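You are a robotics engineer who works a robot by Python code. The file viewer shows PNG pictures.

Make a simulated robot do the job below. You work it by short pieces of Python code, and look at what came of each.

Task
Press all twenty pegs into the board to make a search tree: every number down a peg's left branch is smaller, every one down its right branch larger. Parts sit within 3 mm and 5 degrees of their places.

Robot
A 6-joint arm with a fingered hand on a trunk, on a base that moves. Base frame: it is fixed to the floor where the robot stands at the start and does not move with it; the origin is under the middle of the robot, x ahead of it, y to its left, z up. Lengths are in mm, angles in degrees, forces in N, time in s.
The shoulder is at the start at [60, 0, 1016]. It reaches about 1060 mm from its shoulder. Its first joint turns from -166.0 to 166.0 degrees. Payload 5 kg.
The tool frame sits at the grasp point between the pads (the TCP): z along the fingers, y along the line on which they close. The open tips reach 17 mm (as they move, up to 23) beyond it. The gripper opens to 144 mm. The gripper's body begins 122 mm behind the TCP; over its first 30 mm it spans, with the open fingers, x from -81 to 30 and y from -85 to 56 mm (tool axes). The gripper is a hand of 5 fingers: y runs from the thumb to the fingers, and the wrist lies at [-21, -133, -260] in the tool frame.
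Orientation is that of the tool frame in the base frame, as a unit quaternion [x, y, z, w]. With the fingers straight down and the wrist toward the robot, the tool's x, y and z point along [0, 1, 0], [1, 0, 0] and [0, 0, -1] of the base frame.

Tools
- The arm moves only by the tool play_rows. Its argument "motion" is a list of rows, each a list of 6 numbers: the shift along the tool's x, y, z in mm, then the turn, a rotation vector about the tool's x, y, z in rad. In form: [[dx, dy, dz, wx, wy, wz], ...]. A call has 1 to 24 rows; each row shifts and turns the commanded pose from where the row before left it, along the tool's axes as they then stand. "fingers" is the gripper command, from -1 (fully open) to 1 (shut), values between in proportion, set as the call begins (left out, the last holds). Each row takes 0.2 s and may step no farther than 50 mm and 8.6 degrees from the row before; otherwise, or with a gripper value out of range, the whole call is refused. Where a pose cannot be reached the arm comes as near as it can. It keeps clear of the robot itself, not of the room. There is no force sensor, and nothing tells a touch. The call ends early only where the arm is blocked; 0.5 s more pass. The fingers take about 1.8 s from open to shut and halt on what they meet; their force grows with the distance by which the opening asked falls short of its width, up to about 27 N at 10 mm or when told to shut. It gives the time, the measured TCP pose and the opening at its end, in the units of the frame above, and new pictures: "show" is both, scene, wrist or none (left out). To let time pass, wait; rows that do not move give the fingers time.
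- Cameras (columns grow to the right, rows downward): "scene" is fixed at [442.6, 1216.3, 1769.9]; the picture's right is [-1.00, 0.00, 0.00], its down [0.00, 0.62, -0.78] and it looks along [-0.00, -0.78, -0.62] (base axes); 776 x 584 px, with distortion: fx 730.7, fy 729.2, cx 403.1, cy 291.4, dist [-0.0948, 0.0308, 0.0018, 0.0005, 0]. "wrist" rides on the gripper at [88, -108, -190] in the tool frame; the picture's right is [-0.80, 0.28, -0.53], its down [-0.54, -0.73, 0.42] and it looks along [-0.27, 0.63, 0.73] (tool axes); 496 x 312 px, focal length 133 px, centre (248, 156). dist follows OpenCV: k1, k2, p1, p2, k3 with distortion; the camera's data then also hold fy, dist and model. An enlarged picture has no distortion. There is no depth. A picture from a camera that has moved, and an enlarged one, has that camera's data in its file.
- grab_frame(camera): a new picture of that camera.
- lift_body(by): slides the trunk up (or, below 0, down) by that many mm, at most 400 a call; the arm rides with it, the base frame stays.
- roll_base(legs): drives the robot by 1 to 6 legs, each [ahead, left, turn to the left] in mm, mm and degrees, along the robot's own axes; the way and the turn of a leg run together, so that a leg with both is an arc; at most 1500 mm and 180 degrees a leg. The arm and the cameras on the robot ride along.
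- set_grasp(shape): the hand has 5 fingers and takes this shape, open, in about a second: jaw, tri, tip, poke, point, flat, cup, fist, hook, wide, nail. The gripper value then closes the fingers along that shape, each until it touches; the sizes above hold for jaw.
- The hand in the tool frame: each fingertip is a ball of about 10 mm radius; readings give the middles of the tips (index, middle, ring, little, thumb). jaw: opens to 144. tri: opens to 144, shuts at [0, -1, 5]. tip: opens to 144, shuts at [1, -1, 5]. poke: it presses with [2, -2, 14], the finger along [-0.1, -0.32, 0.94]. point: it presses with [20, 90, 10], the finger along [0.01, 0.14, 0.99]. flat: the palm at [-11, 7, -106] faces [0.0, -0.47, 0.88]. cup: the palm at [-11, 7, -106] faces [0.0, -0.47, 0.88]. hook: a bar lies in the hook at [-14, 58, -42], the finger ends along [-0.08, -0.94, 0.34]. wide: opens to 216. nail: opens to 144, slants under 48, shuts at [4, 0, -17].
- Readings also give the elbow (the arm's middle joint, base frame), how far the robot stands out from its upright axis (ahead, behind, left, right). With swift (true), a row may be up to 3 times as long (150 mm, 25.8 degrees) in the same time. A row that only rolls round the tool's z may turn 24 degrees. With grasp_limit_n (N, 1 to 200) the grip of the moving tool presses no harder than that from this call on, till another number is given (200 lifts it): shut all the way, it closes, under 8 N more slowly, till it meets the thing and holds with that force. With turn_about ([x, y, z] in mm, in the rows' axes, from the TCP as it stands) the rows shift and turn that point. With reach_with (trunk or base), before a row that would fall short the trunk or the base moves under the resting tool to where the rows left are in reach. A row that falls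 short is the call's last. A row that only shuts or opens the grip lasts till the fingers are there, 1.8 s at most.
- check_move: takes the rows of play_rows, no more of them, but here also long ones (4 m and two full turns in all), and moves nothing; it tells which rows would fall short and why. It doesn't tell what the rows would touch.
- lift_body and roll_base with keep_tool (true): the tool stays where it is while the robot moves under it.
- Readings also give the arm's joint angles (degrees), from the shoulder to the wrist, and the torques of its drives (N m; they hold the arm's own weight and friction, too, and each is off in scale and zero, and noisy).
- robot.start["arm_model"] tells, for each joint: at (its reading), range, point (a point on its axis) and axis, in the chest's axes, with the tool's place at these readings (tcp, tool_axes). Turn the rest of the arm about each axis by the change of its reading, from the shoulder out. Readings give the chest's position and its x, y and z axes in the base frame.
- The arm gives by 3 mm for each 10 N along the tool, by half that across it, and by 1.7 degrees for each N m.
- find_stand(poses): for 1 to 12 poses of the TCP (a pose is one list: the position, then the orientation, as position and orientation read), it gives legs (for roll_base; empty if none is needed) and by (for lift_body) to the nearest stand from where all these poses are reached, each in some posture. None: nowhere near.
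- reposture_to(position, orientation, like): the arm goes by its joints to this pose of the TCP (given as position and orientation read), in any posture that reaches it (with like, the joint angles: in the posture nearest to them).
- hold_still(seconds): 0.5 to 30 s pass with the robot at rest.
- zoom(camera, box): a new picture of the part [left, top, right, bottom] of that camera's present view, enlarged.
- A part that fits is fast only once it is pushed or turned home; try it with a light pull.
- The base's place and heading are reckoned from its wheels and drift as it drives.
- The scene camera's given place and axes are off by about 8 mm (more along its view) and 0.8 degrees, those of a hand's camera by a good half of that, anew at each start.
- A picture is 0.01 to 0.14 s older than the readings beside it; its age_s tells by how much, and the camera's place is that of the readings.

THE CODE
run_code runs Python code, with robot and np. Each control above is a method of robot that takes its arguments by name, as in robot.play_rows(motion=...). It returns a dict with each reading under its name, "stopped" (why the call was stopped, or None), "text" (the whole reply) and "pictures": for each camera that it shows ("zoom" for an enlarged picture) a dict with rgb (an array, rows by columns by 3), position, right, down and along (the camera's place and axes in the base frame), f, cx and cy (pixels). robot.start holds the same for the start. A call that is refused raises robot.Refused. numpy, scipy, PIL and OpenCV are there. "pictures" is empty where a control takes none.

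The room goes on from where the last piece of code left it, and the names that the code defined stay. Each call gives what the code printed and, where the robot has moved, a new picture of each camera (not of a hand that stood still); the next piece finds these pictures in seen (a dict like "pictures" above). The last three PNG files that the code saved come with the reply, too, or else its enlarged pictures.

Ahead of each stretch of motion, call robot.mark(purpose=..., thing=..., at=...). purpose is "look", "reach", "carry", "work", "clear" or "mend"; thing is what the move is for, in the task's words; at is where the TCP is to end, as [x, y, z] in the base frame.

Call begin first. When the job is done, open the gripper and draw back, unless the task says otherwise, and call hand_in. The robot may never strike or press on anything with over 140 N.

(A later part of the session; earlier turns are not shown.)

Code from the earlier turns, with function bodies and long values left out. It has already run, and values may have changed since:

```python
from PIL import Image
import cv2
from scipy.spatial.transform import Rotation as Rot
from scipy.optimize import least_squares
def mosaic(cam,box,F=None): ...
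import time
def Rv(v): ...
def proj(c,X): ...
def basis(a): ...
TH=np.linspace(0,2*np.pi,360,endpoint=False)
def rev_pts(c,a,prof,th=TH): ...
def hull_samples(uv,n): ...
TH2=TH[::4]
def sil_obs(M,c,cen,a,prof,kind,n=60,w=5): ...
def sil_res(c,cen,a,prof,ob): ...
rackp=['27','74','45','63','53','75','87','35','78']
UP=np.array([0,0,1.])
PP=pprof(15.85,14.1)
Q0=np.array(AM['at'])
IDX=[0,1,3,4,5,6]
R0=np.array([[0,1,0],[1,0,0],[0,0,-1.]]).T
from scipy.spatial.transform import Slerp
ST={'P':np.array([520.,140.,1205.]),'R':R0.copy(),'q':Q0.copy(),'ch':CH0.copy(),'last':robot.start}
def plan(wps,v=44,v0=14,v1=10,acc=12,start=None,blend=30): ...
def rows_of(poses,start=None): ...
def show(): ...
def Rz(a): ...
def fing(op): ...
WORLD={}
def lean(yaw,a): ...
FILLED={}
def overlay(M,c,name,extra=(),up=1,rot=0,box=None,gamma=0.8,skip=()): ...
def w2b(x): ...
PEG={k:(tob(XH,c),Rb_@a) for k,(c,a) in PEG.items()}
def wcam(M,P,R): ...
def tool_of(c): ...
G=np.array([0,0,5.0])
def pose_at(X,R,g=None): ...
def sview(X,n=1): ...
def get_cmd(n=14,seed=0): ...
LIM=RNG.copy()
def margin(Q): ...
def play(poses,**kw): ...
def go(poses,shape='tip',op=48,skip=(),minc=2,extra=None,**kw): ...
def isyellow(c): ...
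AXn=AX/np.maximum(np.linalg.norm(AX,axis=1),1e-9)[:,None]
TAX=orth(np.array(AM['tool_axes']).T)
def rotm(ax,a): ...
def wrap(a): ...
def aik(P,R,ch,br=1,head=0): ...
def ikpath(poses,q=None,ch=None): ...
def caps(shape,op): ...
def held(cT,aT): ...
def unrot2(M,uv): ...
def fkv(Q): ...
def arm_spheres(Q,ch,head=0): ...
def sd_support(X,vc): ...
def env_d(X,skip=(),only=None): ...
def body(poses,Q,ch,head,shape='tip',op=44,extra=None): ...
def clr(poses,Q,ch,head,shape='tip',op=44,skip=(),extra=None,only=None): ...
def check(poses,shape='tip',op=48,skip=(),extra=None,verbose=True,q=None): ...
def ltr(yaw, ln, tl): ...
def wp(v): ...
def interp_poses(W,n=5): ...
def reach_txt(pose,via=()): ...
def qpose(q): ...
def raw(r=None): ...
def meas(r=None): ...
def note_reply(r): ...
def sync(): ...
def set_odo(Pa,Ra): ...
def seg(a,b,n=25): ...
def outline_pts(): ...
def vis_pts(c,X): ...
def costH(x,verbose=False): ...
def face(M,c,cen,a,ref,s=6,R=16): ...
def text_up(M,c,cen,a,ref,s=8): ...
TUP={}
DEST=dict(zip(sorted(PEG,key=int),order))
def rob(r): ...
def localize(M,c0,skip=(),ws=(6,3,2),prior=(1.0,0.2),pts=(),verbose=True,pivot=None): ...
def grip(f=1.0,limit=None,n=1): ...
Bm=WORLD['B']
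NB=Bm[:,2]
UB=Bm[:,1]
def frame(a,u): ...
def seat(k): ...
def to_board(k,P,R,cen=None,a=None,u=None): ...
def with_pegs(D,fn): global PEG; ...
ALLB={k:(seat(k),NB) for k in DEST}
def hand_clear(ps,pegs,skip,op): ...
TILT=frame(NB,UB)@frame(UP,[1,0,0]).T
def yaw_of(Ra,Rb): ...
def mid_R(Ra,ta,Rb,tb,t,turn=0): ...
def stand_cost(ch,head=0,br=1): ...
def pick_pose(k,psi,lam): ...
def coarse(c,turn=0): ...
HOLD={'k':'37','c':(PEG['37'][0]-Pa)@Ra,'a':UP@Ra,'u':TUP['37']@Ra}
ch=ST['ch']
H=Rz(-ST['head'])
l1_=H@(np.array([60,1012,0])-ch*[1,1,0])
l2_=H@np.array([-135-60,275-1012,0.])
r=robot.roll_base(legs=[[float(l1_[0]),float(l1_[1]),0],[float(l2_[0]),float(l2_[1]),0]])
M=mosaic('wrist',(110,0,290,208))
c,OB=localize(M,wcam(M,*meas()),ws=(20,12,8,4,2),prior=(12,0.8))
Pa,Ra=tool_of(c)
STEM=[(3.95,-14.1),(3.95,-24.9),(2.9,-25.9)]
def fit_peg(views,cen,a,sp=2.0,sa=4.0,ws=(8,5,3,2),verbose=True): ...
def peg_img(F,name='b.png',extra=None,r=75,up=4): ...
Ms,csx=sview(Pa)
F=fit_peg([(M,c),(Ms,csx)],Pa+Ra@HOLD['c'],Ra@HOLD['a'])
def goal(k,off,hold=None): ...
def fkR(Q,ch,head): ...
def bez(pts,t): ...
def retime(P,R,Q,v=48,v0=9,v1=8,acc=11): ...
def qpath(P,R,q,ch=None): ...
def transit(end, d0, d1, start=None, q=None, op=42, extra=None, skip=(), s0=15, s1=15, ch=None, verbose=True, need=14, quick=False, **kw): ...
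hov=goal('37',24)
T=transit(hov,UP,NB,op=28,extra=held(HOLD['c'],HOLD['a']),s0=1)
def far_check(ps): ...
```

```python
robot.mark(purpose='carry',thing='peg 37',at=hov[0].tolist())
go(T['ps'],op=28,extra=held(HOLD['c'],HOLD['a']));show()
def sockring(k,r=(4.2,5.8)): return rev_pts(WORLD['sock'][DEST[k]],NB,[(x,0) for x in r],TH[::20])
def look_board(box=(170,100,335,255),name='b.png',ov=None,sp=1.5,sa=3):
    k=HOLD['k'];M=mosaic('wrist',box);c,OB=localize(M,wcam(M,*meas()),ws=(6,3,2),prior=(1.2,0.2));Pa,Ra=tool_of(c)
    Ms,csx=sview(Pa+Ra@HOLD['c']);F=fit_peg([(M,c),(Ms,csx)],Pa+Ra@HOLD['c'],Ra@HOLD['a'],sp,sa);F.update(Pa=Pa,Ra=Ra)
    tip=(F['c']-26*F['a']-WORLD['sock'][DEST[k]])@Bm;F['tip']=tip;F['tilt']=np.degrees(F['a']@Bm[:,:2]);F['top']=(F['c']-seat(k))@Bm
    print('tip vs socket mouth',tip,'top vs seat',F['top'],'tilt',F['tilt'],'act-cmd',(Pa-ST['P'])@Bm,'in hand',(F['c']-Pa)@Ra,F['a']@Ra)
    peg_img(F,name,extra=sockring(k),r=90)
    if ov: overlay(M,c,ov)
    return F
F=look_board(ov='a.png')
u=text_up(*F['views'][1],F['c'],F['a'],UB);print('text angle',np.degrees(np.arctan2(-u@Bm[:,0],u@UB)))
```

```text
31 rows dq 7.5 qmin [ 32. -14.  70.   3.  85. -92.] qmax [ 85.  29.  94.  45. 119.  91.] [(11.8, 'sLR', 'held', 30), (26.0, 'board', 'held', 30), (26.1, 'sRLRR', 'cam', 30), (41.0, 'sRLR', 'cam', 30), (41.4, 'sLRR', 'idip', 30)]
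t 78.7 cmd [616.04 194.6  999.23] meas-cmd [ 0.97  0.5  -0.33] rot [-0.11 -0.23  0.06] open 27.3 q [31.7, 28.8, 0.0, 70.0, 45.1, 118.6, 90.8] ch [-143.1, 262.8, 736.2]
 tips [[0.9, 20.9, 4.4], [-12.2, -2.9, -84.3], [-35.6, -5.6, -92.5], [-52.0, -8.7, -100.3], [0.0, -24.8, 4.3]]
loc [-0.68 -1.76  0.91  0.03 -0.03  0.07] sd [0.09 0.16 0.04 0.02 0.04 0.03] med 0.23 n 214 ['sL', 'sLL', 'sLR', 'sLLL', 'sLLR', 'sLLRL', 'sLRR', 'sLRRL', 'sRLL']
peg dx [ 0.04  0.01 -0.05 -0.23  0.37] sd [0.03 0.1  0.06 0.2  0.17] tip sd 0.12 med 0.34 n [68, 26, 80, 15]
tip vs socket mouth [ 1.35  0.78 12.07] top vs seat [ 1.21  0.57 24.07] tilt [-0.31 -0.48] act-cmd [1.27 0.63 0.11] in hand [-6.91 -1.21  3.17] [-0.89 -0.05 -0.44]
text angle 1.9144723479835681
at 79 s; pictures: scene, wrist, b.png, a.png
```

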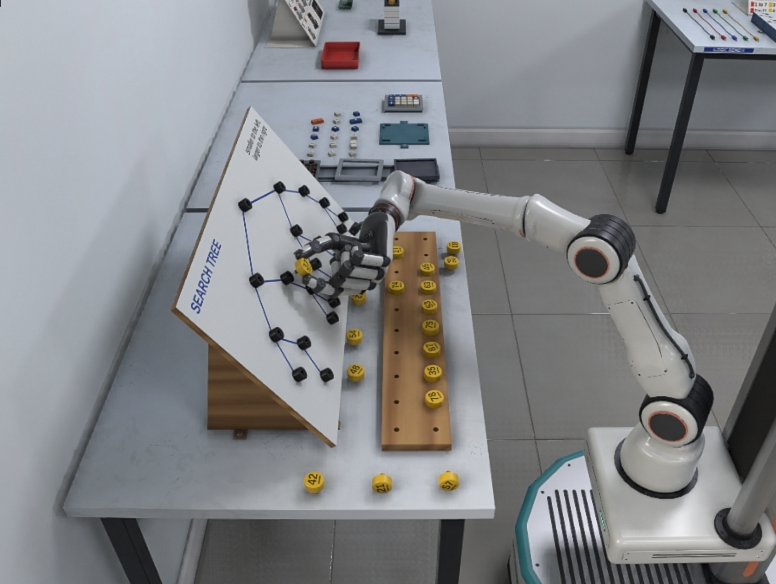

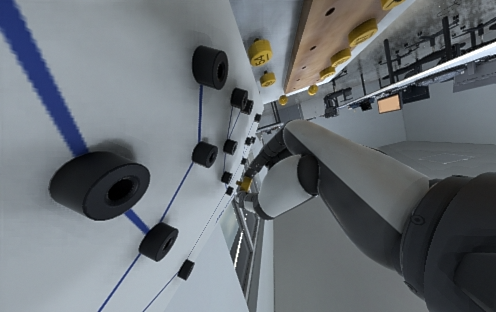

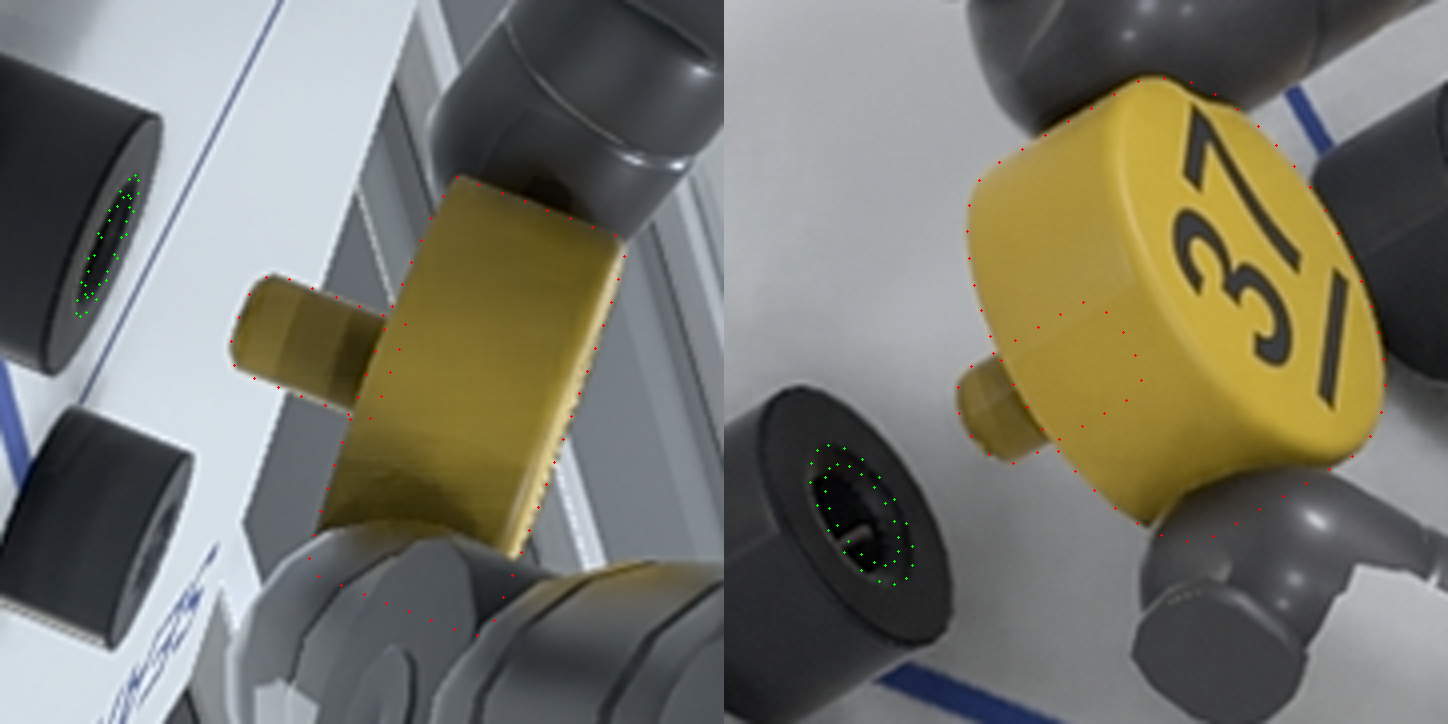

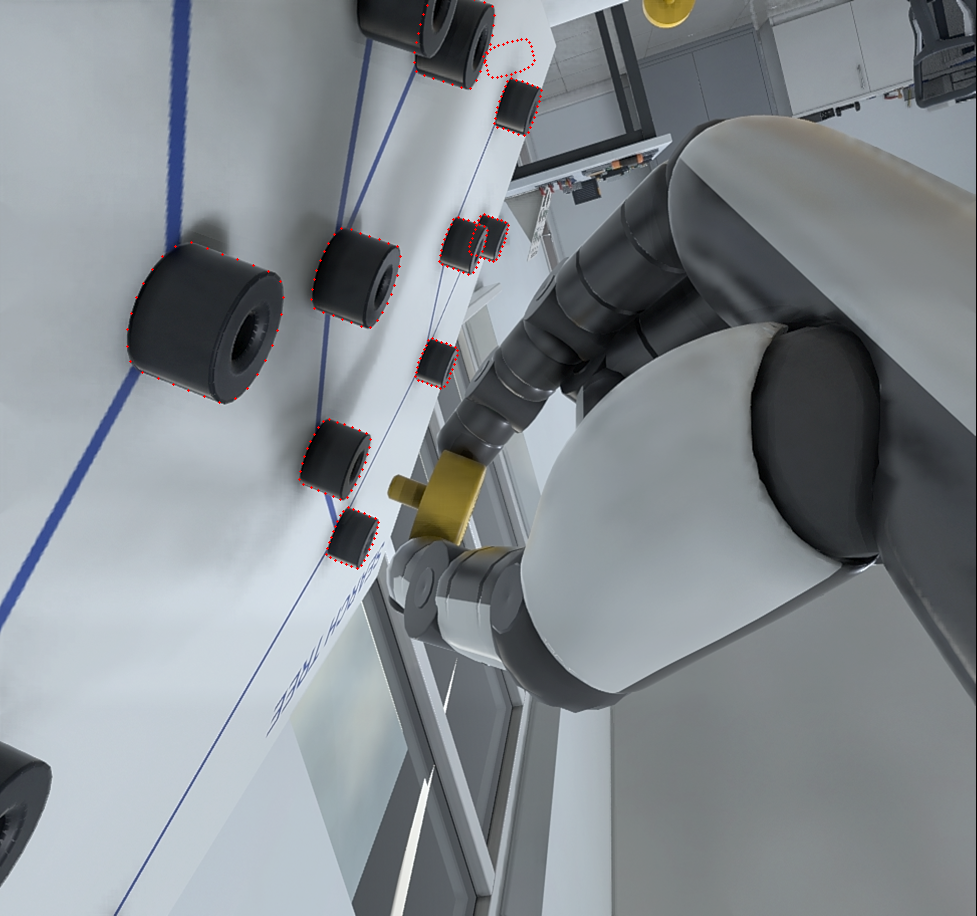

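```python
def aim(F,offs,roll=0):
    # commanded poses that put the measured peg on the socket's axis
    k=HOLD['k'];Rc=Rv(np.radians(roll)*NB)@Rot.align_vectors([NB],[F['a']])[0].as_matrix();R=Rc@ST['R']
    return [(seat(k)+o*NB-Rc@(F['c']-ST['P']),R) for o in offs]
ps=aim(F,[19,15,12,9.5,7,5,4],roll=-1.5)
robot.mark(purpose='work',thing='peg 37',at=ps[-1][0].tolist())
go(ps,op=28,skip=('sLR',));show();print(ST['last']['joint torques'])
F2=look_board(box=(205,130,289,235))
```

```text
7 rows dq 1.8 qmin [ 31.  29.  70.  47. 116.  92.] qmax [ 31.  31.  72.  47. 117.  92.] [(4.3, 'sRLRR', 'cam', 6), (13.6, 'board', 'itip', 6), (25.8, 'sLRRL', 'iprox', 6), (29.7, 'sLRR', 'iprox', 6), (30.1, 'sRLR', 'cam', 6)]
t 80.4 cmd [632.07 196.18 987.22] meas-cmd [-0.86 -0.98  2.28] rot [ 0.23 -0.28  0.3 ] open 27.3 q [30.9, 30.9, 0.0, 69.2, 47.3, 117.0, 91.8] ch [-143.3, 262.8, 736.3]
 tips [[0.6, 22.0, 4.8], [-12.2, -2.9, -84.3], [-35.6, -5.6, -92.5], [-52.0, -8.7, -100.3], [-1.0, -24.7, 4.1]]
[-1.21, -28.89, 0.74, -15.65, 3.51, 1.79, 0.35]
loc [-0.32 -1.11 -1.63 -0.21  0.06 -0.06] sd [0.11 0.28 0.06 0.03 0.07 0.03] med 0.23 n 137 ['sL', 'sLL', 'sLR', 'sLLL', 'sLLR', 'sLRR', 'sRLL']
peg dx [-0.48  1.11  0.65 -2.05  0.75] sd [0.03 0.1  0.06 0.22 0.18] tip sd 0.13 med 0.26 n [73, 1, 88, 1]
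tip vs socket mouth [-0.22  0.15 -5.9 ] top vs seat [-0.32 -0.66  6.09] tilt [-0.23 -1.8 ] act-cmd [ 2.08 -0.16  1.36] in hand [-8.02 -0.4   3.47] [-0.89 -0.03 -0.46]
at 80 s; pictures: scene, wrist, b.png
```

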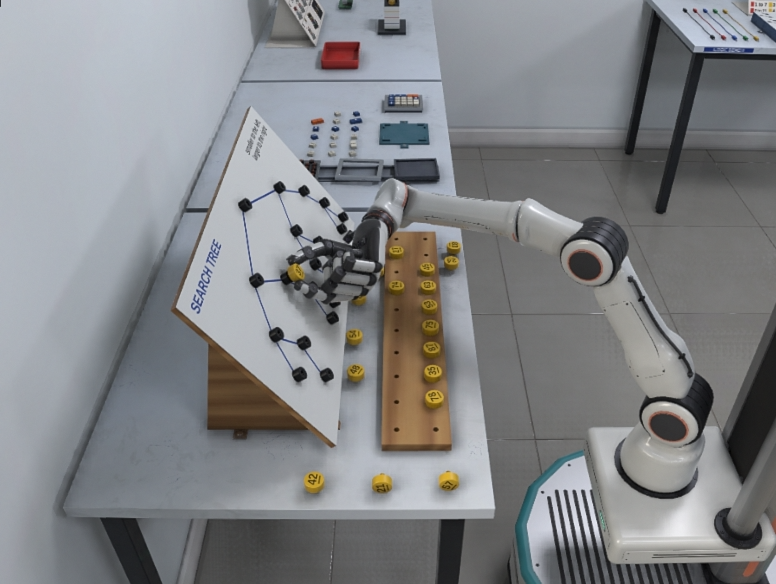

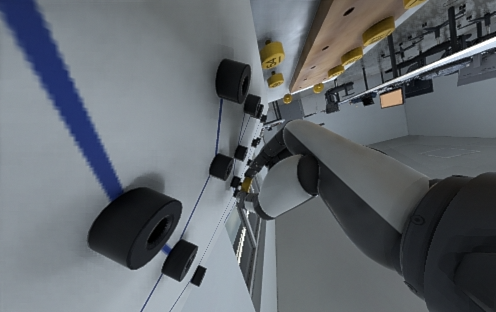

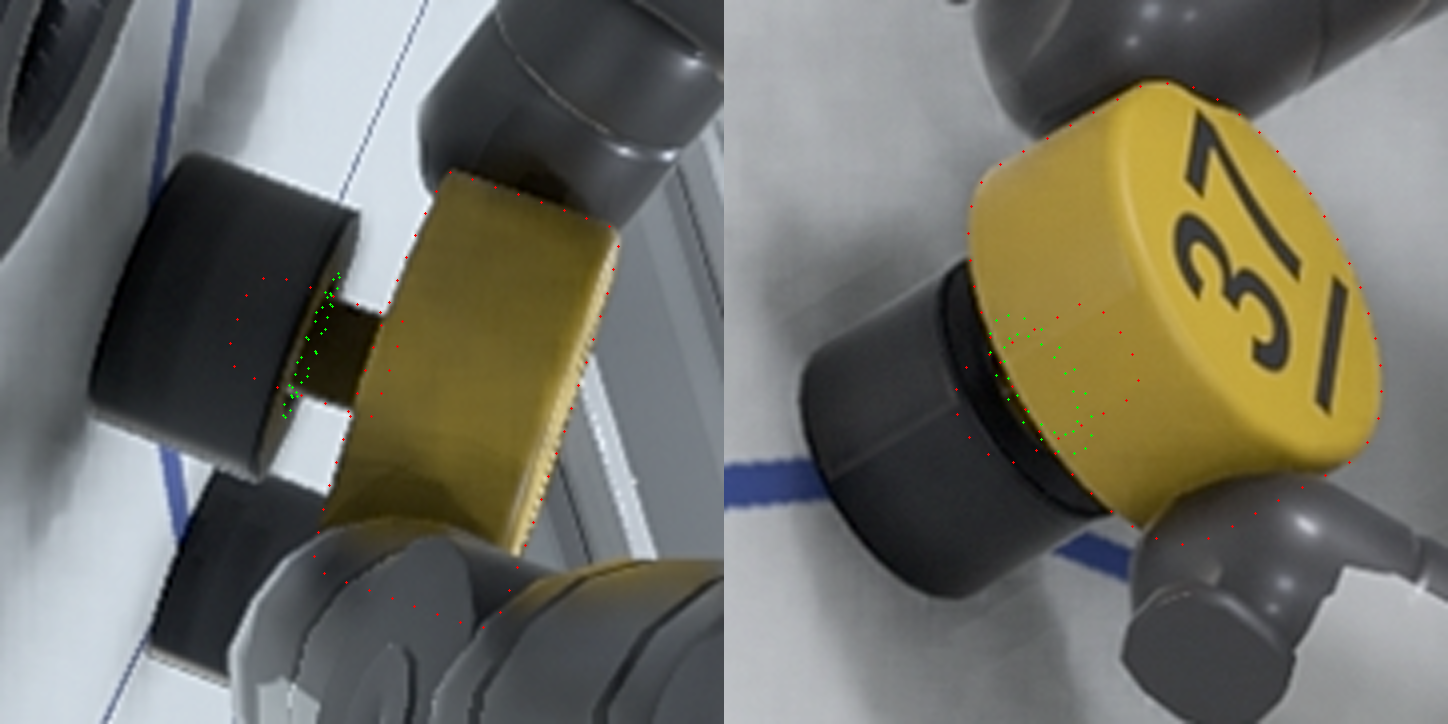

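```python
def push(dn,step=2.0,**kw):
    n=max(1,int(np.ceil(abs(dn)/step)));ps=[(ST['P']-NB*dn*(i+1)/n,ST['R']) for i in range(n)];return play(ps,**kw)
robot.mark(purpose='work',thing='peg 37',at=(ST['P']-7*NB).tolist())
push(7);show();print(ST['last']['joint torques'])
HOLD['c'],HOLD['a']=(F2['c']-F2['Pa'])@F2['Ra'],F2['a']@F2['Ra']
F2=look_board(box=(205,130,289,235),sp=3)
```

```text
t 81.5 cmd [637.81 196.25 983.21] meas-cmd [-1.29 -1.65  1.79] rot [ 0.2  -0.24  0.45] open 27.2 q [30.7, 31.9, 0.0, 68.0, 47.5, 116.8, 92.0] ch [-143.5, 262.9, 736.2]
 tips [[0.4, 22.0, 4.9], [-12.2, -2.9, -84.3], [-35.6, -5.6, -92.5], [-52.0, -8.7, -100.3], [-2.1, -24.1, 2.7]]
[-0.9, -28.22, 0.67, -15.47, 3.36, 1.3, 0.41]
loc [-0.45 -0.69  0.14 -0.12  0.04 -0.1 ] sd [0.13 0.33 0.07 0.03 0.08 0.04] med 0.27 n 118 ['sL', 'sLL', 'sLR', 'sLLL', 'sLLR', 'sLRR', 'sRLL']
peg dx [-0.57  0.19 -0.17  0.46  0.66] sd [0.03 0.1  0.07 0.21 0.22] tip sd 0.14 med 0.17 n [74, 0, 87, 0]
tip vs socket mouth [  0.01   0.24 -11.32] top vs seat [-0.34 -0.36  0.67] tilt [-0.76 -1.31] act-cmd [2.32 0.57 2.56] in hand [-8.3   0.05  3.15] [-0.89 -0.02 -0.45]
at 82 s; pictures: scene, wrist, b.png
```

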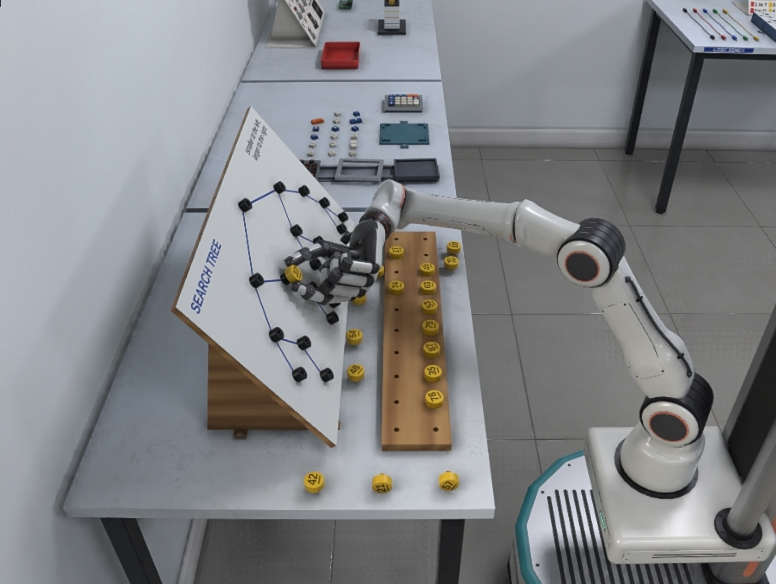

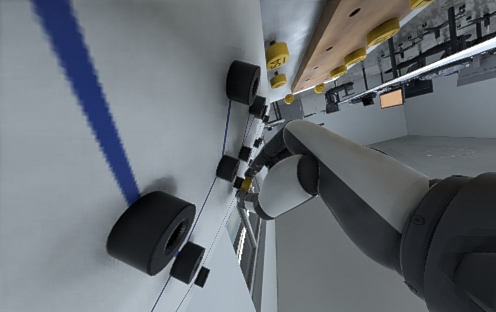

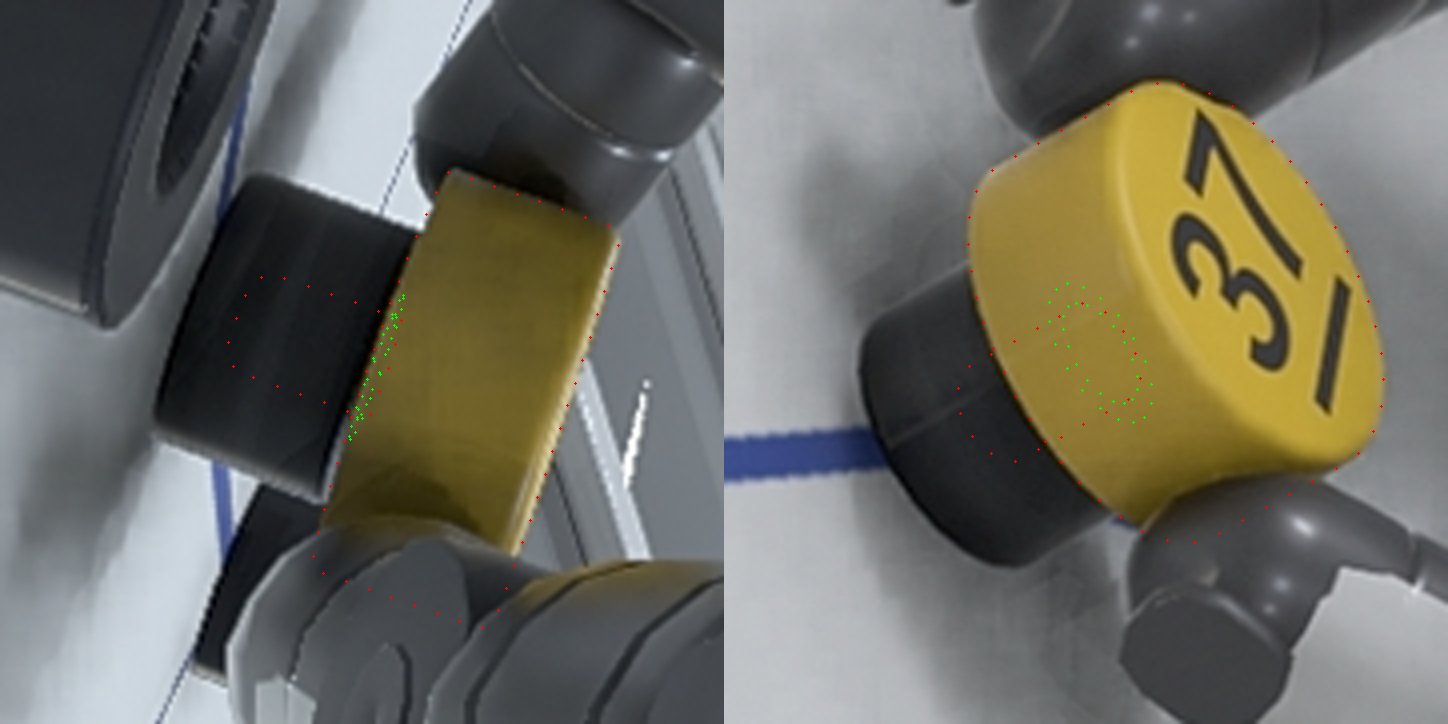

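```python
push(3,1.5);show();print(ST['last']['joint torques'])
HOLD['c'],HOLD['a']=(F2['c']-F2['Pa'])@F2['Ra'],F2['a']@F2['Ra']
F2=look_board(box=(205,130,289,235),sp=3,name='a.png')
push(-7.5,2.5);show();print(ST['last']['joint torques'])
F3=look_board(box=(205,130,289,235),sp=3)
```

```text
t 82.2 cmd [640.27 196.28 981.49] meas-cmd [-2.65 -2.08  3.31] rot [ 0.18 -0.42  0.39] open 27.8 q [30.6, 32.1, 0.0, 67.9, 47.6, 116.7, 91.9] ch [-144.2, 263.2, 736.5]
 tips [[0.4, 22.0, 4.9], [-12.2, -2.9, -84.3], [-35.6, -5.6, -92.5], [-52.0, -8.7, -100.3], [-0.6, -23.4, 3.1]]
[-0.71, -25.9, 0.6, -14.18, 2.55, 0.54, 0.64]
loc [-0.61 -0.1  -0.18 -0.03  0.07 -0.08] sd [0.13 0.34 0.07 0.03 0.07 0.04] med 0.23 n 118 ['sL', 'sLL', 'sLR', 'sLLL', 'sLLR', 'sLRR', 'sRLL']
peg dx [-0.17 -0.14  0.17  0.93 -0.2 ] sd [0.03 0.1  0.07 0.25 0.17] tip sd 0.15 med 0.17 n [72, 0, 87, 0]
tip vs socket mouth [ -0.1    0.13 -12.15] top vs seat [-0.35 -0.12 -0.15] tilt [-0.55 -0.53] act-cmd [2.14 0.68 4.49] in hand [-8.51 -0.17  3.06] [-0.9  -0.03 -0.44]
t 83.0 cmd [634.12 196.2  985.79] meas-cmd [ 1.   -0.31  1.01] rot [ 0.05 -0.07  0.19] open 27.8 q [30.7, 31.4, 0.0, 68.5, 47.5, 116.6, 92.1] ch [-142.2, 263.1, 736.0]
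 tips [[1.0, 21.5, 5.0], [-12.2, -2.9, -84.3], [-35.6, -5.6, -92.5], [-52.0, -8.7, -100.3], [0.7, -24.1, 4.2]]
[-0.44, -31.51, 0.74, -15.39, 3.28, 2.84, 0.3]
loc [ 0.56 -1.53 -1.25 -0.05 -0.1   0.01] sd [0.13 0.32 0.07 0.03 0.08 0.04] med 0.23 n 121 ['sL', 'sLL', 'sLR', 'sLLL', 'sLLR', 'sLRR', 'sRLL']
peg dx [ 1.21 -0.72 -0.74  1.25 -1.3 ] sd [0.03 0.1  0.06 0.25 0.17] tip sd 0.13 med 0.22 n [72, 0, 87, 0]
tip vs socket mouth [ -0.12  -0.   -12.2 ] top vs seat [ 0.06 -0.02 -0.2 ] tilt [ 0.38 -0.04] act-cmd [ 1.86  0.69 -1.4 ] in hand [-6.84 -0.71  3.46] [-0.89 -0.05 -0.45]
at 83 s; pictures: scene, wrist, a.png, b.png
```

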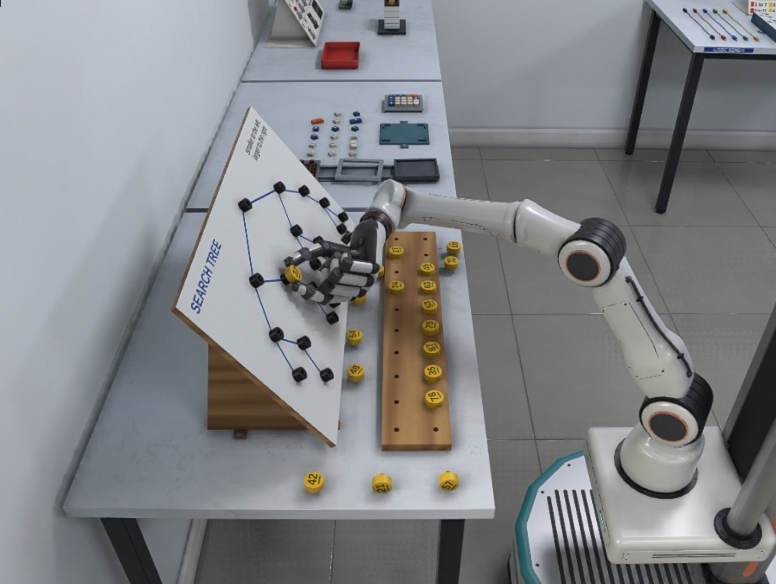

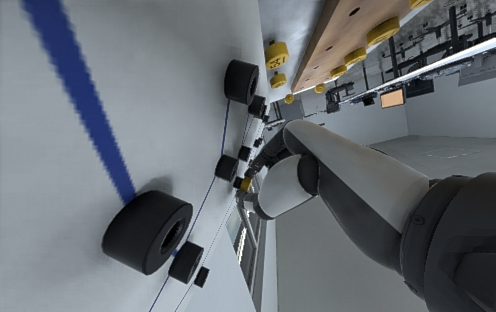

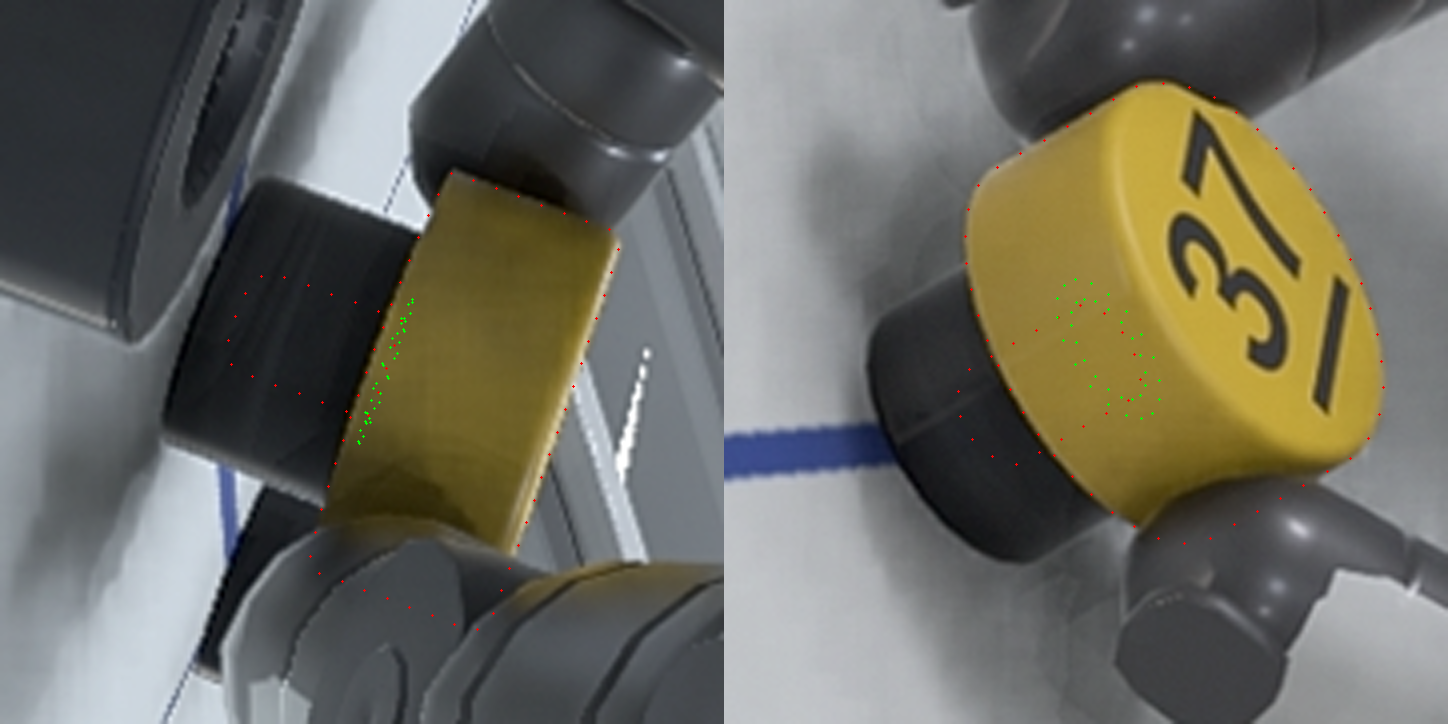

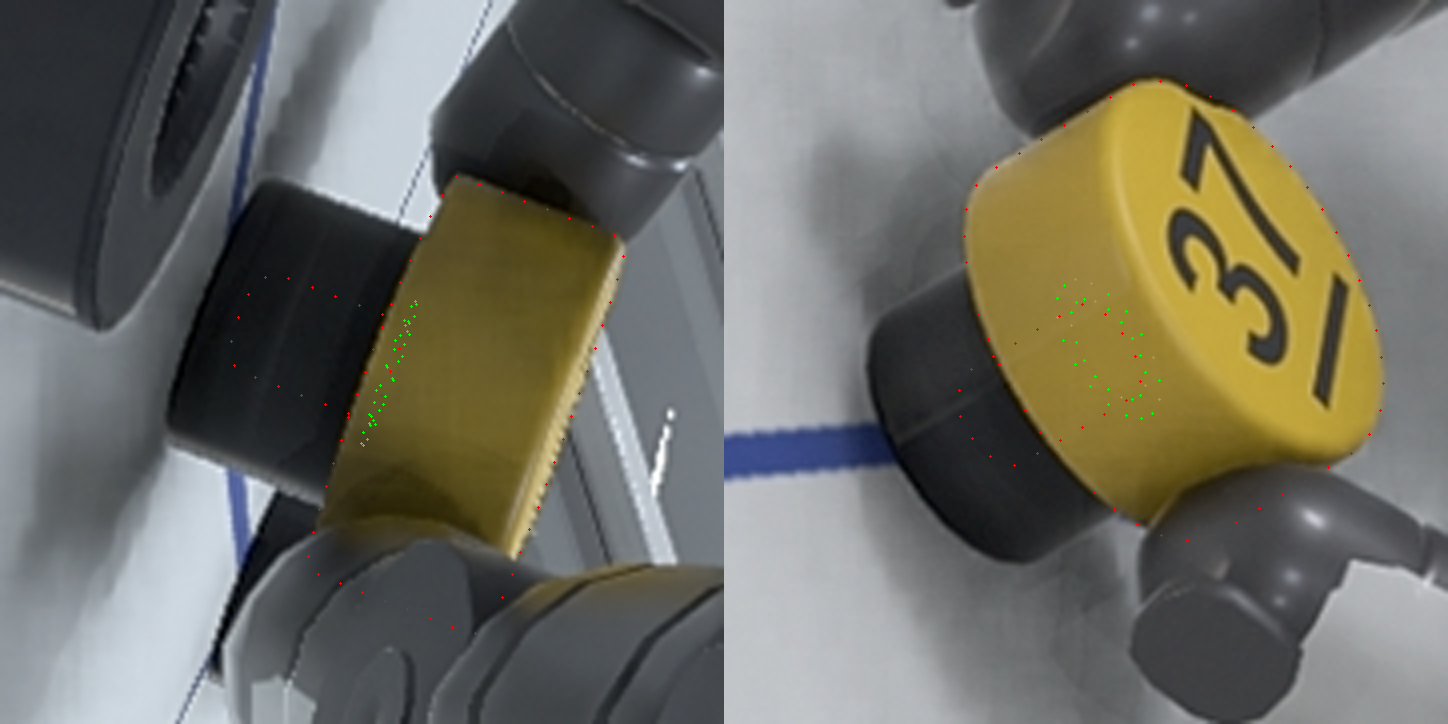

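```python
def per_obst(ps,pegs,skip,op,Q=None,ch=None):
    def f():
        X,rad,N=body(ps,Q,ch,ST['head'],op=op);D=env_d(X.reshape(-1,3),skip);tipm=np.array([n in('itip','ttip') for n in N]);out={}
        for k,v in D.items():
            if k in skip: continue
            v=v.reshape(X.shape[:2])-rad
            if k in('rack','table'): v=v+np.where(tipm,12,0)
            out[k]=v.min(1)
        return out
    return with_pegs(pegs,f)
REST=dict(PEG);C2={}
for k in REST:
    opts=[(p,l) for p in(-8,-4,0,4,8) for l in(50,55,60,65,70,75)] if k in('21','57') else [(p,l) for p in range(-180,180,5) for l in(-20,-10,0,10,20,30,40)]
    pk=[pick_pose(k,*o) for o in opts];pb=[to_board(k,*p) for p in pk]
    A=per_obst(pk,REST,('p'+k,),43);B1=per_obst([(p-2*NB,R) for p,R in pb],ALLB,('p'+k,'s'+DEST[k]),38);B2=per_obst(pb,REST,('p'+k,'s'+DEST[k]),38);L=[]
    for i,o in enumerate(opts):
        fix=min(min(v[i] for j,v in A.items() if j[0]!='p'),min(v[i]+1 for j,v in B1.items() if j[0]!='p'),B1['p37'][i]+1)
        if fix<3: continue
        rem={j[1:]:min(v[i],B2[j][i]) for j,v in A.items() if j[0]=='p' and min(v[i],B2[j][i])<9};pla={j[1:]:v[i] for j,v in B1.items() if j[0]=='p' and v[i]<9}
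        y=yaw_of(pk[i][1],TILT.T@pb[i][1])
        for turn in ([0] if abs(y)<140 else [0,-int(np.sign(y))]):
            c=dict(k=k,o=o,pk=pk[i],pb=pb[i],fix=fix,rem=rem,pla=pla,bow=k in('21','57'),turn=turn,rho=yaw_of(R0,TILT.T@pb[i][1]));c['path']=coarse(c,turn);L.append(c)
    C2[k]=L
def eval_c(L,ch):
    P=np.array([[p[0] for p in c['path']] for c in L]);R=np.array([[p[1] for p in c['path']] for c in L])
    Q=aik(P.reshape(-1,3),R.reshape(-1,3,3),ch,1,ST['head']).reshape(len(L),-1,7);Q=np.degrees(np.unwrap(np.radians(Q),axis=1))
    mg=np.minimum(Q-LIM[:,0],LIM[:,1]-Q);m=mg[...,[0,4,5,6]].min((1,2));ok=(m>7)&(Q[...,1].min(1)>-18)&(Q[...,3].min(1)>22)&(Q[...,3].max(1)<141)&(Q[...,5].min(1)>9)
    lam=np.array([abs(c['o'][1]) if c['k'] not in('21','57') else abs(c['o'][0])+0.3*abs(70-c['o'][1]) for c in L]);fix=np.array([c['fix'] for c in L])
    cost=np.abs(np.diff(Q,axis=1)).max(2).sum(1)/40+np.maximum(0,26-Q[:,[0,-1],5].min(1))/3+lam/10+np.maximum(0,25-m)/8+np.maximum(0,9-fix)/1.5+np.maximum(0,35-Q[:,[0,-1],3].min(1))/8
    return np.where(ok,cost,99),Q
for k,L in C2.items():
    s=k+' '+DEST[k]+': '
    for z in(640,690,736,790,850):
        cst,Q=eval_c(L,np.r_[ST['ch'][:2],z]);i=cst.argmin();s+=f"| {z}: {cst[i]:.1f} n{(cst<50).sum()} "+(f"{L[i]['o']} r{L[i]['rho']:.0f} " if cst[i]<50 else '')
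    print(s)
```

```text
92 RRRR: | 640: 7.4 n5 (-5, 40) r-42 | 690: 4.7 n22 (-105, -20) r-142 | 736: 3.6 n42 (-90, -10) r-127 | 790: 2.4 n66 (-85, 0) r-122 | 850: 2.1 n76 (-90, 0) r-127 
27 LLRL: | 640: 3.3 n80 (-80, 0) r-91 | 690: 3.1 n82 (-90, 0) r-101 | 736: 2.9 n96 (-95, 0) r-106 | 790: 3.3 n95 (-90, 0) r-101 | 850: 3.8 n98 (-95, 10) r-106 
32 LLR: | 640: 3.1 n83 (-70, 0) r-142 | 690: 3.0 n107 (-80, 0) r-152 | 736: 3.0 n94 (-85, 0) r-157 | 790: 3.0 n83 (-75, 0) r-147 | 850: 3.8 n54 (-80, 10) r-152 
74 RLRR: | 640: 2.4 n145 (30, 0) r26 | 690: 2.3 n149 (-95, 0) r-99 | 736: 2.3 n150 (-100, 0) r-104 | 790: 2.2 n139 (-105, 0) r-109 | 850: 2.2 n126 (-110, 0) r-114 
72 RLR: | 640: 11.8 n2 (85, 30) r-81 | 690: 10.9 n5 (80, 20) r-86 | 736: 10.6 n6 (85, 20) r-81 | 790: 10.9 n6 (85, 20) r-81 | 850: 11.9 n1 (85, 20) r-81 
54 RLL: | 640: 6.1 n4 (-90, -10) r-93 | 690: 6.0 n2 (-90, -10) r-93 | 736: 6.0 n1 (-90, -10) r-93 | 790: 8.0 n1 (-90, -10) r-93 | 850: 99.0 n0 
48 LRRR: | 640: 99.0 n0 | 690: 6.4 n2 (-85, 0) r-60 | 736: 6.8 n3 (-90, 0) r-65 | 790: 9.2 n1 (-95, 0) r-70 | 850: 99.0 n0 
42 LRRL: | 640: 6.8 n6 (35, 0) r38 | 690: 5.0 n6 (50, 0) r53 | 736: 7.5 n5 (-15, 20) r-12 | 790: 6.1 n11 (-30, 20) r-27 | 850: 5.7 n13 (-35, 20) r-32 
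83 RRRL: | 640: 6.9 n16 (25, 0) r-154 | 690: 5.7 n45 (20, 0) r-159 | 736: 5.7 n76 (20, 0) r-159 | 790: 4.8 n116 (-30, 0) r151 | 850: 4.1 n140 (-55, 0) r126 
24 LL: | 640: 7.2 n44 (50, 10) r-48 | 690: 7.1 n36 (-45, -10) r-143 | 736: 3.8 n39 (-50, 0) r-148 | 790: 3.2 n78 (-70, 0) r-168 | 850: 3.9 n92 (-55, 0) r-153 
45 LRR: | 640: 2.4 n164 (-95, 0) r-113 | 690: 2.3 n180 (-105, 0) r-123 | 736: 2.2 n180 (-110, 0) r-128 | 790: 2.1 n179 (-120, 0) r-138 | 850: 2.0 n172 (-130, 0) r-148 
63 RL: | 640: 1.9 n173 (-85, 0) r-89 | 690: 1.7 n192 (-100, 0) r-104 | 736: 1.7 n205 (-105, 0) r-109 | 790: 1.6 n218 (-110, 0) r-114 | 850: 1.5 n213 (-115, 0) r-119 
53 0: | 640: 2.1 n106 (-35, 0) r-61 | 690: 1.9 n116 (-50, 0) r-76 | 736: 1.7 n131 (-65, 0) r-91 | 790: 1.7 n150 (-75, 0) r-101 | 850: 1.6 n182 (-85, 0) r-111 
75 R: | 640: 1.9 n121 (10, 0) r16 | 690: 1.7 n144 (25, 0) r31 | 736: 1.6 n148 (35, 0) r41 | 790: 1.5 n161 (40, 0) r46 | 850: 1.6 n179 (30, 0) r36 
87 RRR: | 640: 1.9 n152 (55, 0) r32 | 690: 1.8 n157 (65, 0) r42 | 736: 1.8 n157 (60, 0) r37 | 790: 1.9 n170 (45, 0) r22 | 850: 1.9 n195 (-120, 0) r-143 
35 L: | 640: 1.8 n142 (-65, 0) r-74 | 690: 1.7 n159 (70, 0) r61 | 736: 1.6 n174 (75, 0) r66 | 790: 1.5 n205 (80, 0) r71 | 850: 1.6 n231 (-105, 0) r-114 
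78 RR: | 640: 2.0 n129 (45, 0) r21 | 690: 1.9 n132 (55, 0) r31 | 736: 1.9 n128 (65, 0) r41 | 790: 1.8 n137 (60, 0) r36 | 850: 2.0 n160 (-110, 0) r-134 
57 RLLR: | 640: 6.3 n22 (0, 55) r26 | 690: 6.6 n22 (0, 55) r26 | 736: 7.0 n22 (0, 55) r26 | 790: 7.7 n20 (0, 55) r26 | 850: 8.4 n11 (0, 55) r26 
21 LLL: | 640: 6.9 n11 (0, 50) r-9 | 690: 7.4 n9 (4, 50) r-5 | 736: 7.9 n5 (4, 50) r-5 | 790: 8.6 n2 (4, 50) r-5 | 850: 11.0 n1 (8, 50) r-1
at 83 s; pictures: none, as the robot has not moved
```

```python
def pen(d): return np.where(d<3,1000,np.maximum(0,9-d)/1.5)
def plan_order(keys,q_now,placed=(),width=600):
    keys=list(keys);CC=[]
    for k in keys:
        L=C2[k];cst,Q=eval_c(L,ST['ch']);ii=[i for i in np.argsort(cst)[:110] if cst[i]<50]
        for i in ii: CC.append((k,L[i],cst[i],Q[i,0],Q[i,-1]))
    n=len(keys);ki=np.array([keys.index(c[0]) for c in CC]);base=np.array([c[2]+max([float(pen(v)) for j,v in c[1]['pla'].items() if j in placed]+[0]) for c in CC])
    PR=np.array([[pen(c[1]['rem'].get(j,99)) for j in keys] for c in CC]);PL=np.array([[pen(c[1]['pla'].get(j,99)) for j in keys] for c in CC])
    QA=np.array([c[3] for c in CC]);QB=np.array([c[4] for c in CC]);PA_=np.array([c[1]['pk'][0] for c in CC]);PB_=np.array([c[1]['pb'][0] for c in CC])
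    TR=np.maximum(np.abs(QB[:,None]-QA[None]).max(2)/40,np.linalg.norm(PB_[:,None]-PA_[None],axis=2)/200)
    beam=[(0.,0.,np.zeros(n,bool),-1,[])];t0=np.abs(q_now-QA).max(1)/40
    for step in range(n):
        new={}
        for f,g,done,last,seq in beam:
            stc=base+np.where(done,PL,PR).max(1);tot=g+stc+(t0 if last<0 else TR[last]);tot[done[ki]]=1e9
            for j in np.where(~done)[0]:
                idx=np.where(ki==j)[0];d2=done.copy();d2[j]=True;key=d2.tobytes()
                for i in idx[np.argsort(tot[idx])[:3]]:
                    if tot[i]<900 and ((key,i) not in new or new[key,i][0]>tot[i]): new[key,i]=(tot[i],d2,i,seq+[i])
        hc={};out=[]
        for (key,i),(g,d2,_,seq) in new.items():
            if key not in hc:
                v=base+np.where(d2,PL,0).max(1);hc[key]=sum(v[ki==j].min() for j in np.where(~d2)[0])
            out.append((g+hc[key],g,d2,i,seq))
        out.sort(key=lambda o:o[0]);beam=out[:width]
    return [CC[i] for i in beam[0][4]],beam[0][1]
t=time.time();ORD,g=plan_order(list(C2),ST['q'],placed=('37',),width=250);print(time.time()-t,g)
done={'37'}
for k,c,cst,qa,qb in ORD:
    print(k,DEST[k],c['o'],'rho',round(c['rho']),'fix',round(c['fix'],1),{j:round(float(v),1) for j,v in c['rem'].items() if j not in done},{j:round(float(v),1) for j,v in c['pla'].items() if j in done},qa[IDX].round(),qb[IDX].round());done.add(k)
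```

```text
8.718522548675537 117.69322647803997
35 L (-55, 0) rho -64 fix 12.4 {} {} [-15. -10. 106. -62.  88.  51.] [-12.   8.  81. -84.  55. 109.]
57 RLLR (0, 55) rho 26 fix 10.7 {} {} [-54.  15.  92. -97. 111.   7.] [  44.   34.   68.   50.  107. -132.]
75 R (35, 0) rho 41 fix 12.4 {} {} [ 31.  -3.  98.  11.  85. -98.] [  40.   37.   40.   57.   78. -128.]
72 RLR (85, 20) rho -81 fix 9.7 {} {} [  33.   34.   51.    2.  118. -161.] [ 14.  11.  78. -55.  58.  79.]
27 LLRL (-95, 0) rho -106 fix 12.4 {} {} [ 25.  22.  67. -64.  95.  45.] [-24.   3.  97. -77.  79. 142.]
63 RL (-125, 0) rho -129 fix 12.4 {} {} [ 14.  16.  76. -80. 126.  64.] [ 12.  20.  55. -47.  85. 106.]
74 RLRR (-105, 0) rho -109 fix 12.4 {} {} [ 12.  19.  72. -73. 112.  57.] [ 20.   2.  98. -46.  42. 115.]
45 LRR (-105, 0) rho -123 fix 12.4 {} {} [ 20.  11.  82. -69. 102.  56.] [ -0.   7.  81. -55.  75. 125.]
54 RLL (-90, -10) rho -93 fix 5.1 {} {'72': 8.4} [ -3.  17.  77. -68.  97.  71.] [  8.  -2. 105. -80.  37. 148.]
87 RRR (-95, 0) rho -118 fix 12.4 {} {} [ -9.   2.  93. -75. 116.  65.] [ 31.  21.  65. -30.  59.  92.]
92 RRRR (-95, -10) rho -132 fix 12.9 {} {} [ 34.  35.  47. -53.  92.  38.] [ 34.  15.  81. -29.  47. 114.]
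53 0 (-65, 0) rho -91 fix 12.4 {} {} [ 11.  -8. 103. -54.  77.  41.] [  2.  27.  39. -60.  75.  88.]
21 LLL (4, 50) rho -5 fix 9.3 {} {} [-45.  27.  72. -89. 104.  -1.] [  10.    6.  113.  112.   66. -128.]
83 RRRL (20, 0) rho -159 fix 9.0 {} {} [  58.   17.   75.    7.   97. -112.] [ 34.  26.  56. -26.  89. 105.]
24 LL (-50, 0) rho -148 fix 9.0 {} {} [ 39.  -7. 103. -23.  55.  -0.] [-16.  32.  34. -65. 120. 125.]
48 LRRR (-90, 0) rho -65 fix 5.0 {} {} [-12.  26.  62. -79. 122.  57.] [   5.   -9.  121. -109.   33.  152.]
42 LRRL (-10, 30) rho -7 fix 11.2 {} {} [-34.  41.  43. -77. 103.   1.] [  -5.   -6.  126. -145.   52.  113.]
78 RR (-85, 0) rho -109 fix 12.4 {} {} [-24.   4.  90. -76. 121.  67.] [ 26.  22.  57. -36.  60.  89.]
32 LLR (-85, 0) rho -157 fix 11.3 {} {} [ 19.  22.  69. -61.  90.  44.] [-11.  17.  62. -49. 101. 142.]
at 83 s; pictures: none, as the robot has not moved
```

```python
OPEN=41
def pick_pose(k,psi,lam):
    cen,a=PEG[k]
    if k in('21','57'):
        R=Rv(np.radians(psi)*a)@lean(np.degrees(np.arctan2(a[1],a[0]))-90,lam);return pose_at(cen-6.0*a,R,G)
    R=Rot.align_vectors([a],[UP])[0].as_matrix()@lean(psi,lam);dep=3.7 if k in rackp else (4.0 if k=='92' else 5.5)
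    return pose_at(cen-dep*a,R,G)
def release(op=OPEN):
    k=HOLD['k'];robot.mark(purpose='clear',thing='peg '+k,at=ST['P'].tolist());grip(fing(op));PEG[k]=(seat(k)-0.15*NB,NB.copy());FILLED[DEST[k]]=k;ST['left']=k
def app_dir(k,R):
    if k in('21','57'): d=UP+0.25*PEG[k][1]
    elif k in('48','54','72'): d=UP+np.array([-0.35,0,0])
    else: d=PEG[k][1]
    return d/np.linalg.norm(d)
def to_pick(k,o,h=20,op=OPEN,d0=None,**kw):
    P,R=pick_pose(k,*o);d=app_dir(k,R);h=30 if k in('21','57') else h;hov=(P+h*d,R)
    T=transit(hov,NB if d0 is None else d0,d,op=op,s0=18,s1=6,v0=10,v1=9,**kw);assert T and T['slack']>-1.5 and far_check(T['ps'])
    robot.mark(purpose='reach',thing='peg '+k,at=hov[0].tolist());go(T['ps'],op=op,minc=1);show();HOLD.clear();HOLD.update(next=k,o=o,d=d)
    return look_pick(k)
def look_pick(k,box=(170,128,335,255)):
    M=mosaic('wrist',box);c,OB=localize(M,wcam(M,*meas()),ws=(8,4,2),prior=(1.5,0.2));Pa,Ra=tool_of(c)
    Ms,csx=sview(PEG[k][0]);F=fit_peg([(M,c),(Ms,csx)],*PEG[k],sp=1,sa=2);F.update(Pa=Pa,Ra=Ra,nloc=len(OB));print('act-cmd',Pa-ST['P'],np.degrees(Rot.from_matrix(Ra@ST['R'].T).as_rotvec()));peg_img(F,'a.png',r=90,up=3);return F
def pick(F,op=OPEN,force=16):
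    k=HOLD['next'];assert np.linalg.norm(F['x'][:3])<1.5 and np.linalg.norm(F['Pa']-ST['P'])<4
    P,R=pick_pose(k,*HOLD['o']);tg=P-(F['Pa']-ST['P']);d=HOLD['d'];L=np.linalg.norm(ST['P']-tg)
    ps=plan([(tg+d*L*0.55,R)+(5,),(tg,R)],v=10,v0=7,v1=2.5,acc=3.5)
    robot.mark(purpose='reach',thing='peg '+k,at=tg.tolist());go(ps,op=op,minc=-2.5);Pm,Rm=meas();grip(1.0,force,5);show()
    Pa=P;Ra=F['Ra'];cen,a=PEG.pop(k);HOLD.update(k=k,c=(cen-Pa)@Ra,a=a@Ra,u=TUP[k]@Ra,was=(cen,a))
    tips=np.array(ST['last']['fingertips']);w=tips[0,1]-tips[4,1];print('pinch width',round(w,1));assert 43<w<53
    M=mosaic('wrist',(205,157,289,210));F=fit_peg([(M,wcam(M,np.zeros(3),np.eye(3)))],HOLD['c'],HOLD['a'],sp=0.9,sa=3);HOLD['c'],HOLD['a']=F['c'],F['a'];print('in hand',F['c'],F['a']);HOLD['img']=peg_img(F,'b.png',r=80,up=3);return F
release();show()
F=to_pick('35',ORD[0][1]['o'])
```

```text
t 84.5 cmd [634.12 196.2  985.79] meas-cmd [ 0.1  -0.41  1.11] rot [ 0.2  -0.03  0.23] open 42.5 q [30.7, 31.3, 0.0, 68.7, 47.5, 116.7, 92.0] ch [-142.5, 263.1, 736.0]
 tips [[1.8, 31.0, 5.8], [-12.2, -5.2, -70.3], [-35.3, -9.9, -83.1], [-52.1, -10.6, -89.4], [0.5, -31.4, 4.3]]
transit 24 rows slack 1.0 mode 0 25 [0, 0, 0] margin 11 q6min 91 end q [-15. -10. 103. -62.  91.  48.] clr [ 2. 11. 21. 39. 65. 80. 70. 51. 35. 22. 14.]
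24 rows dq 9.2 qmin [-15. -10.  50. -62.  91.  40.] qmax [ 32.  30. 103.  47. 145.  92.] [(4.8, 'p37', 'ttip', 0), (11.3, 'sRLRR', 'cam', 0), (12.9, 'p35', 'itip', 23), (17.0, 'sLR', 'ttip', 0), (19.3, 'p78', 'ttip', 23)]
t 90.6 cmd [392.46 277.7  852.78] meas-cmd [ 0.69 -1.11 -0.18] rot [ 0.14 -0.07 -0.  ] open 42.5 q [-14.2, -10.4, 0.0, 102.8, -62.0, 90.0, 48.3] ch [-145.2, 262.6, 736.5]
 tips [[1.8, 31.0, 5.8], [-12.0, -5.2, -67.1], [-35.1, -10.0, -79.2], [-50.1, -11.1, -88.0], [0.5, -31.4, 4.3]]
loc [-0.87  0.26 -0.99 -0.19 -0.02  0.02] sd [0.12 0.13 0.29 0.14 0.19 0.08] med 0.14 n 95 ['p87', 'p35', 'p78']
peg dx [ 0.06 -0.03 -0.09  0.29 -0.21] sd [0.04 0.15 0.18 0.48 0.41] tip sd 0.21 med 0.15 n [85, 3, 78, 0]
act-cmd [-0.18 -0.85 -1.18] [-0.05 -0.09  0.02]
at 91 s; pictures: scene, wrist, a.png
```

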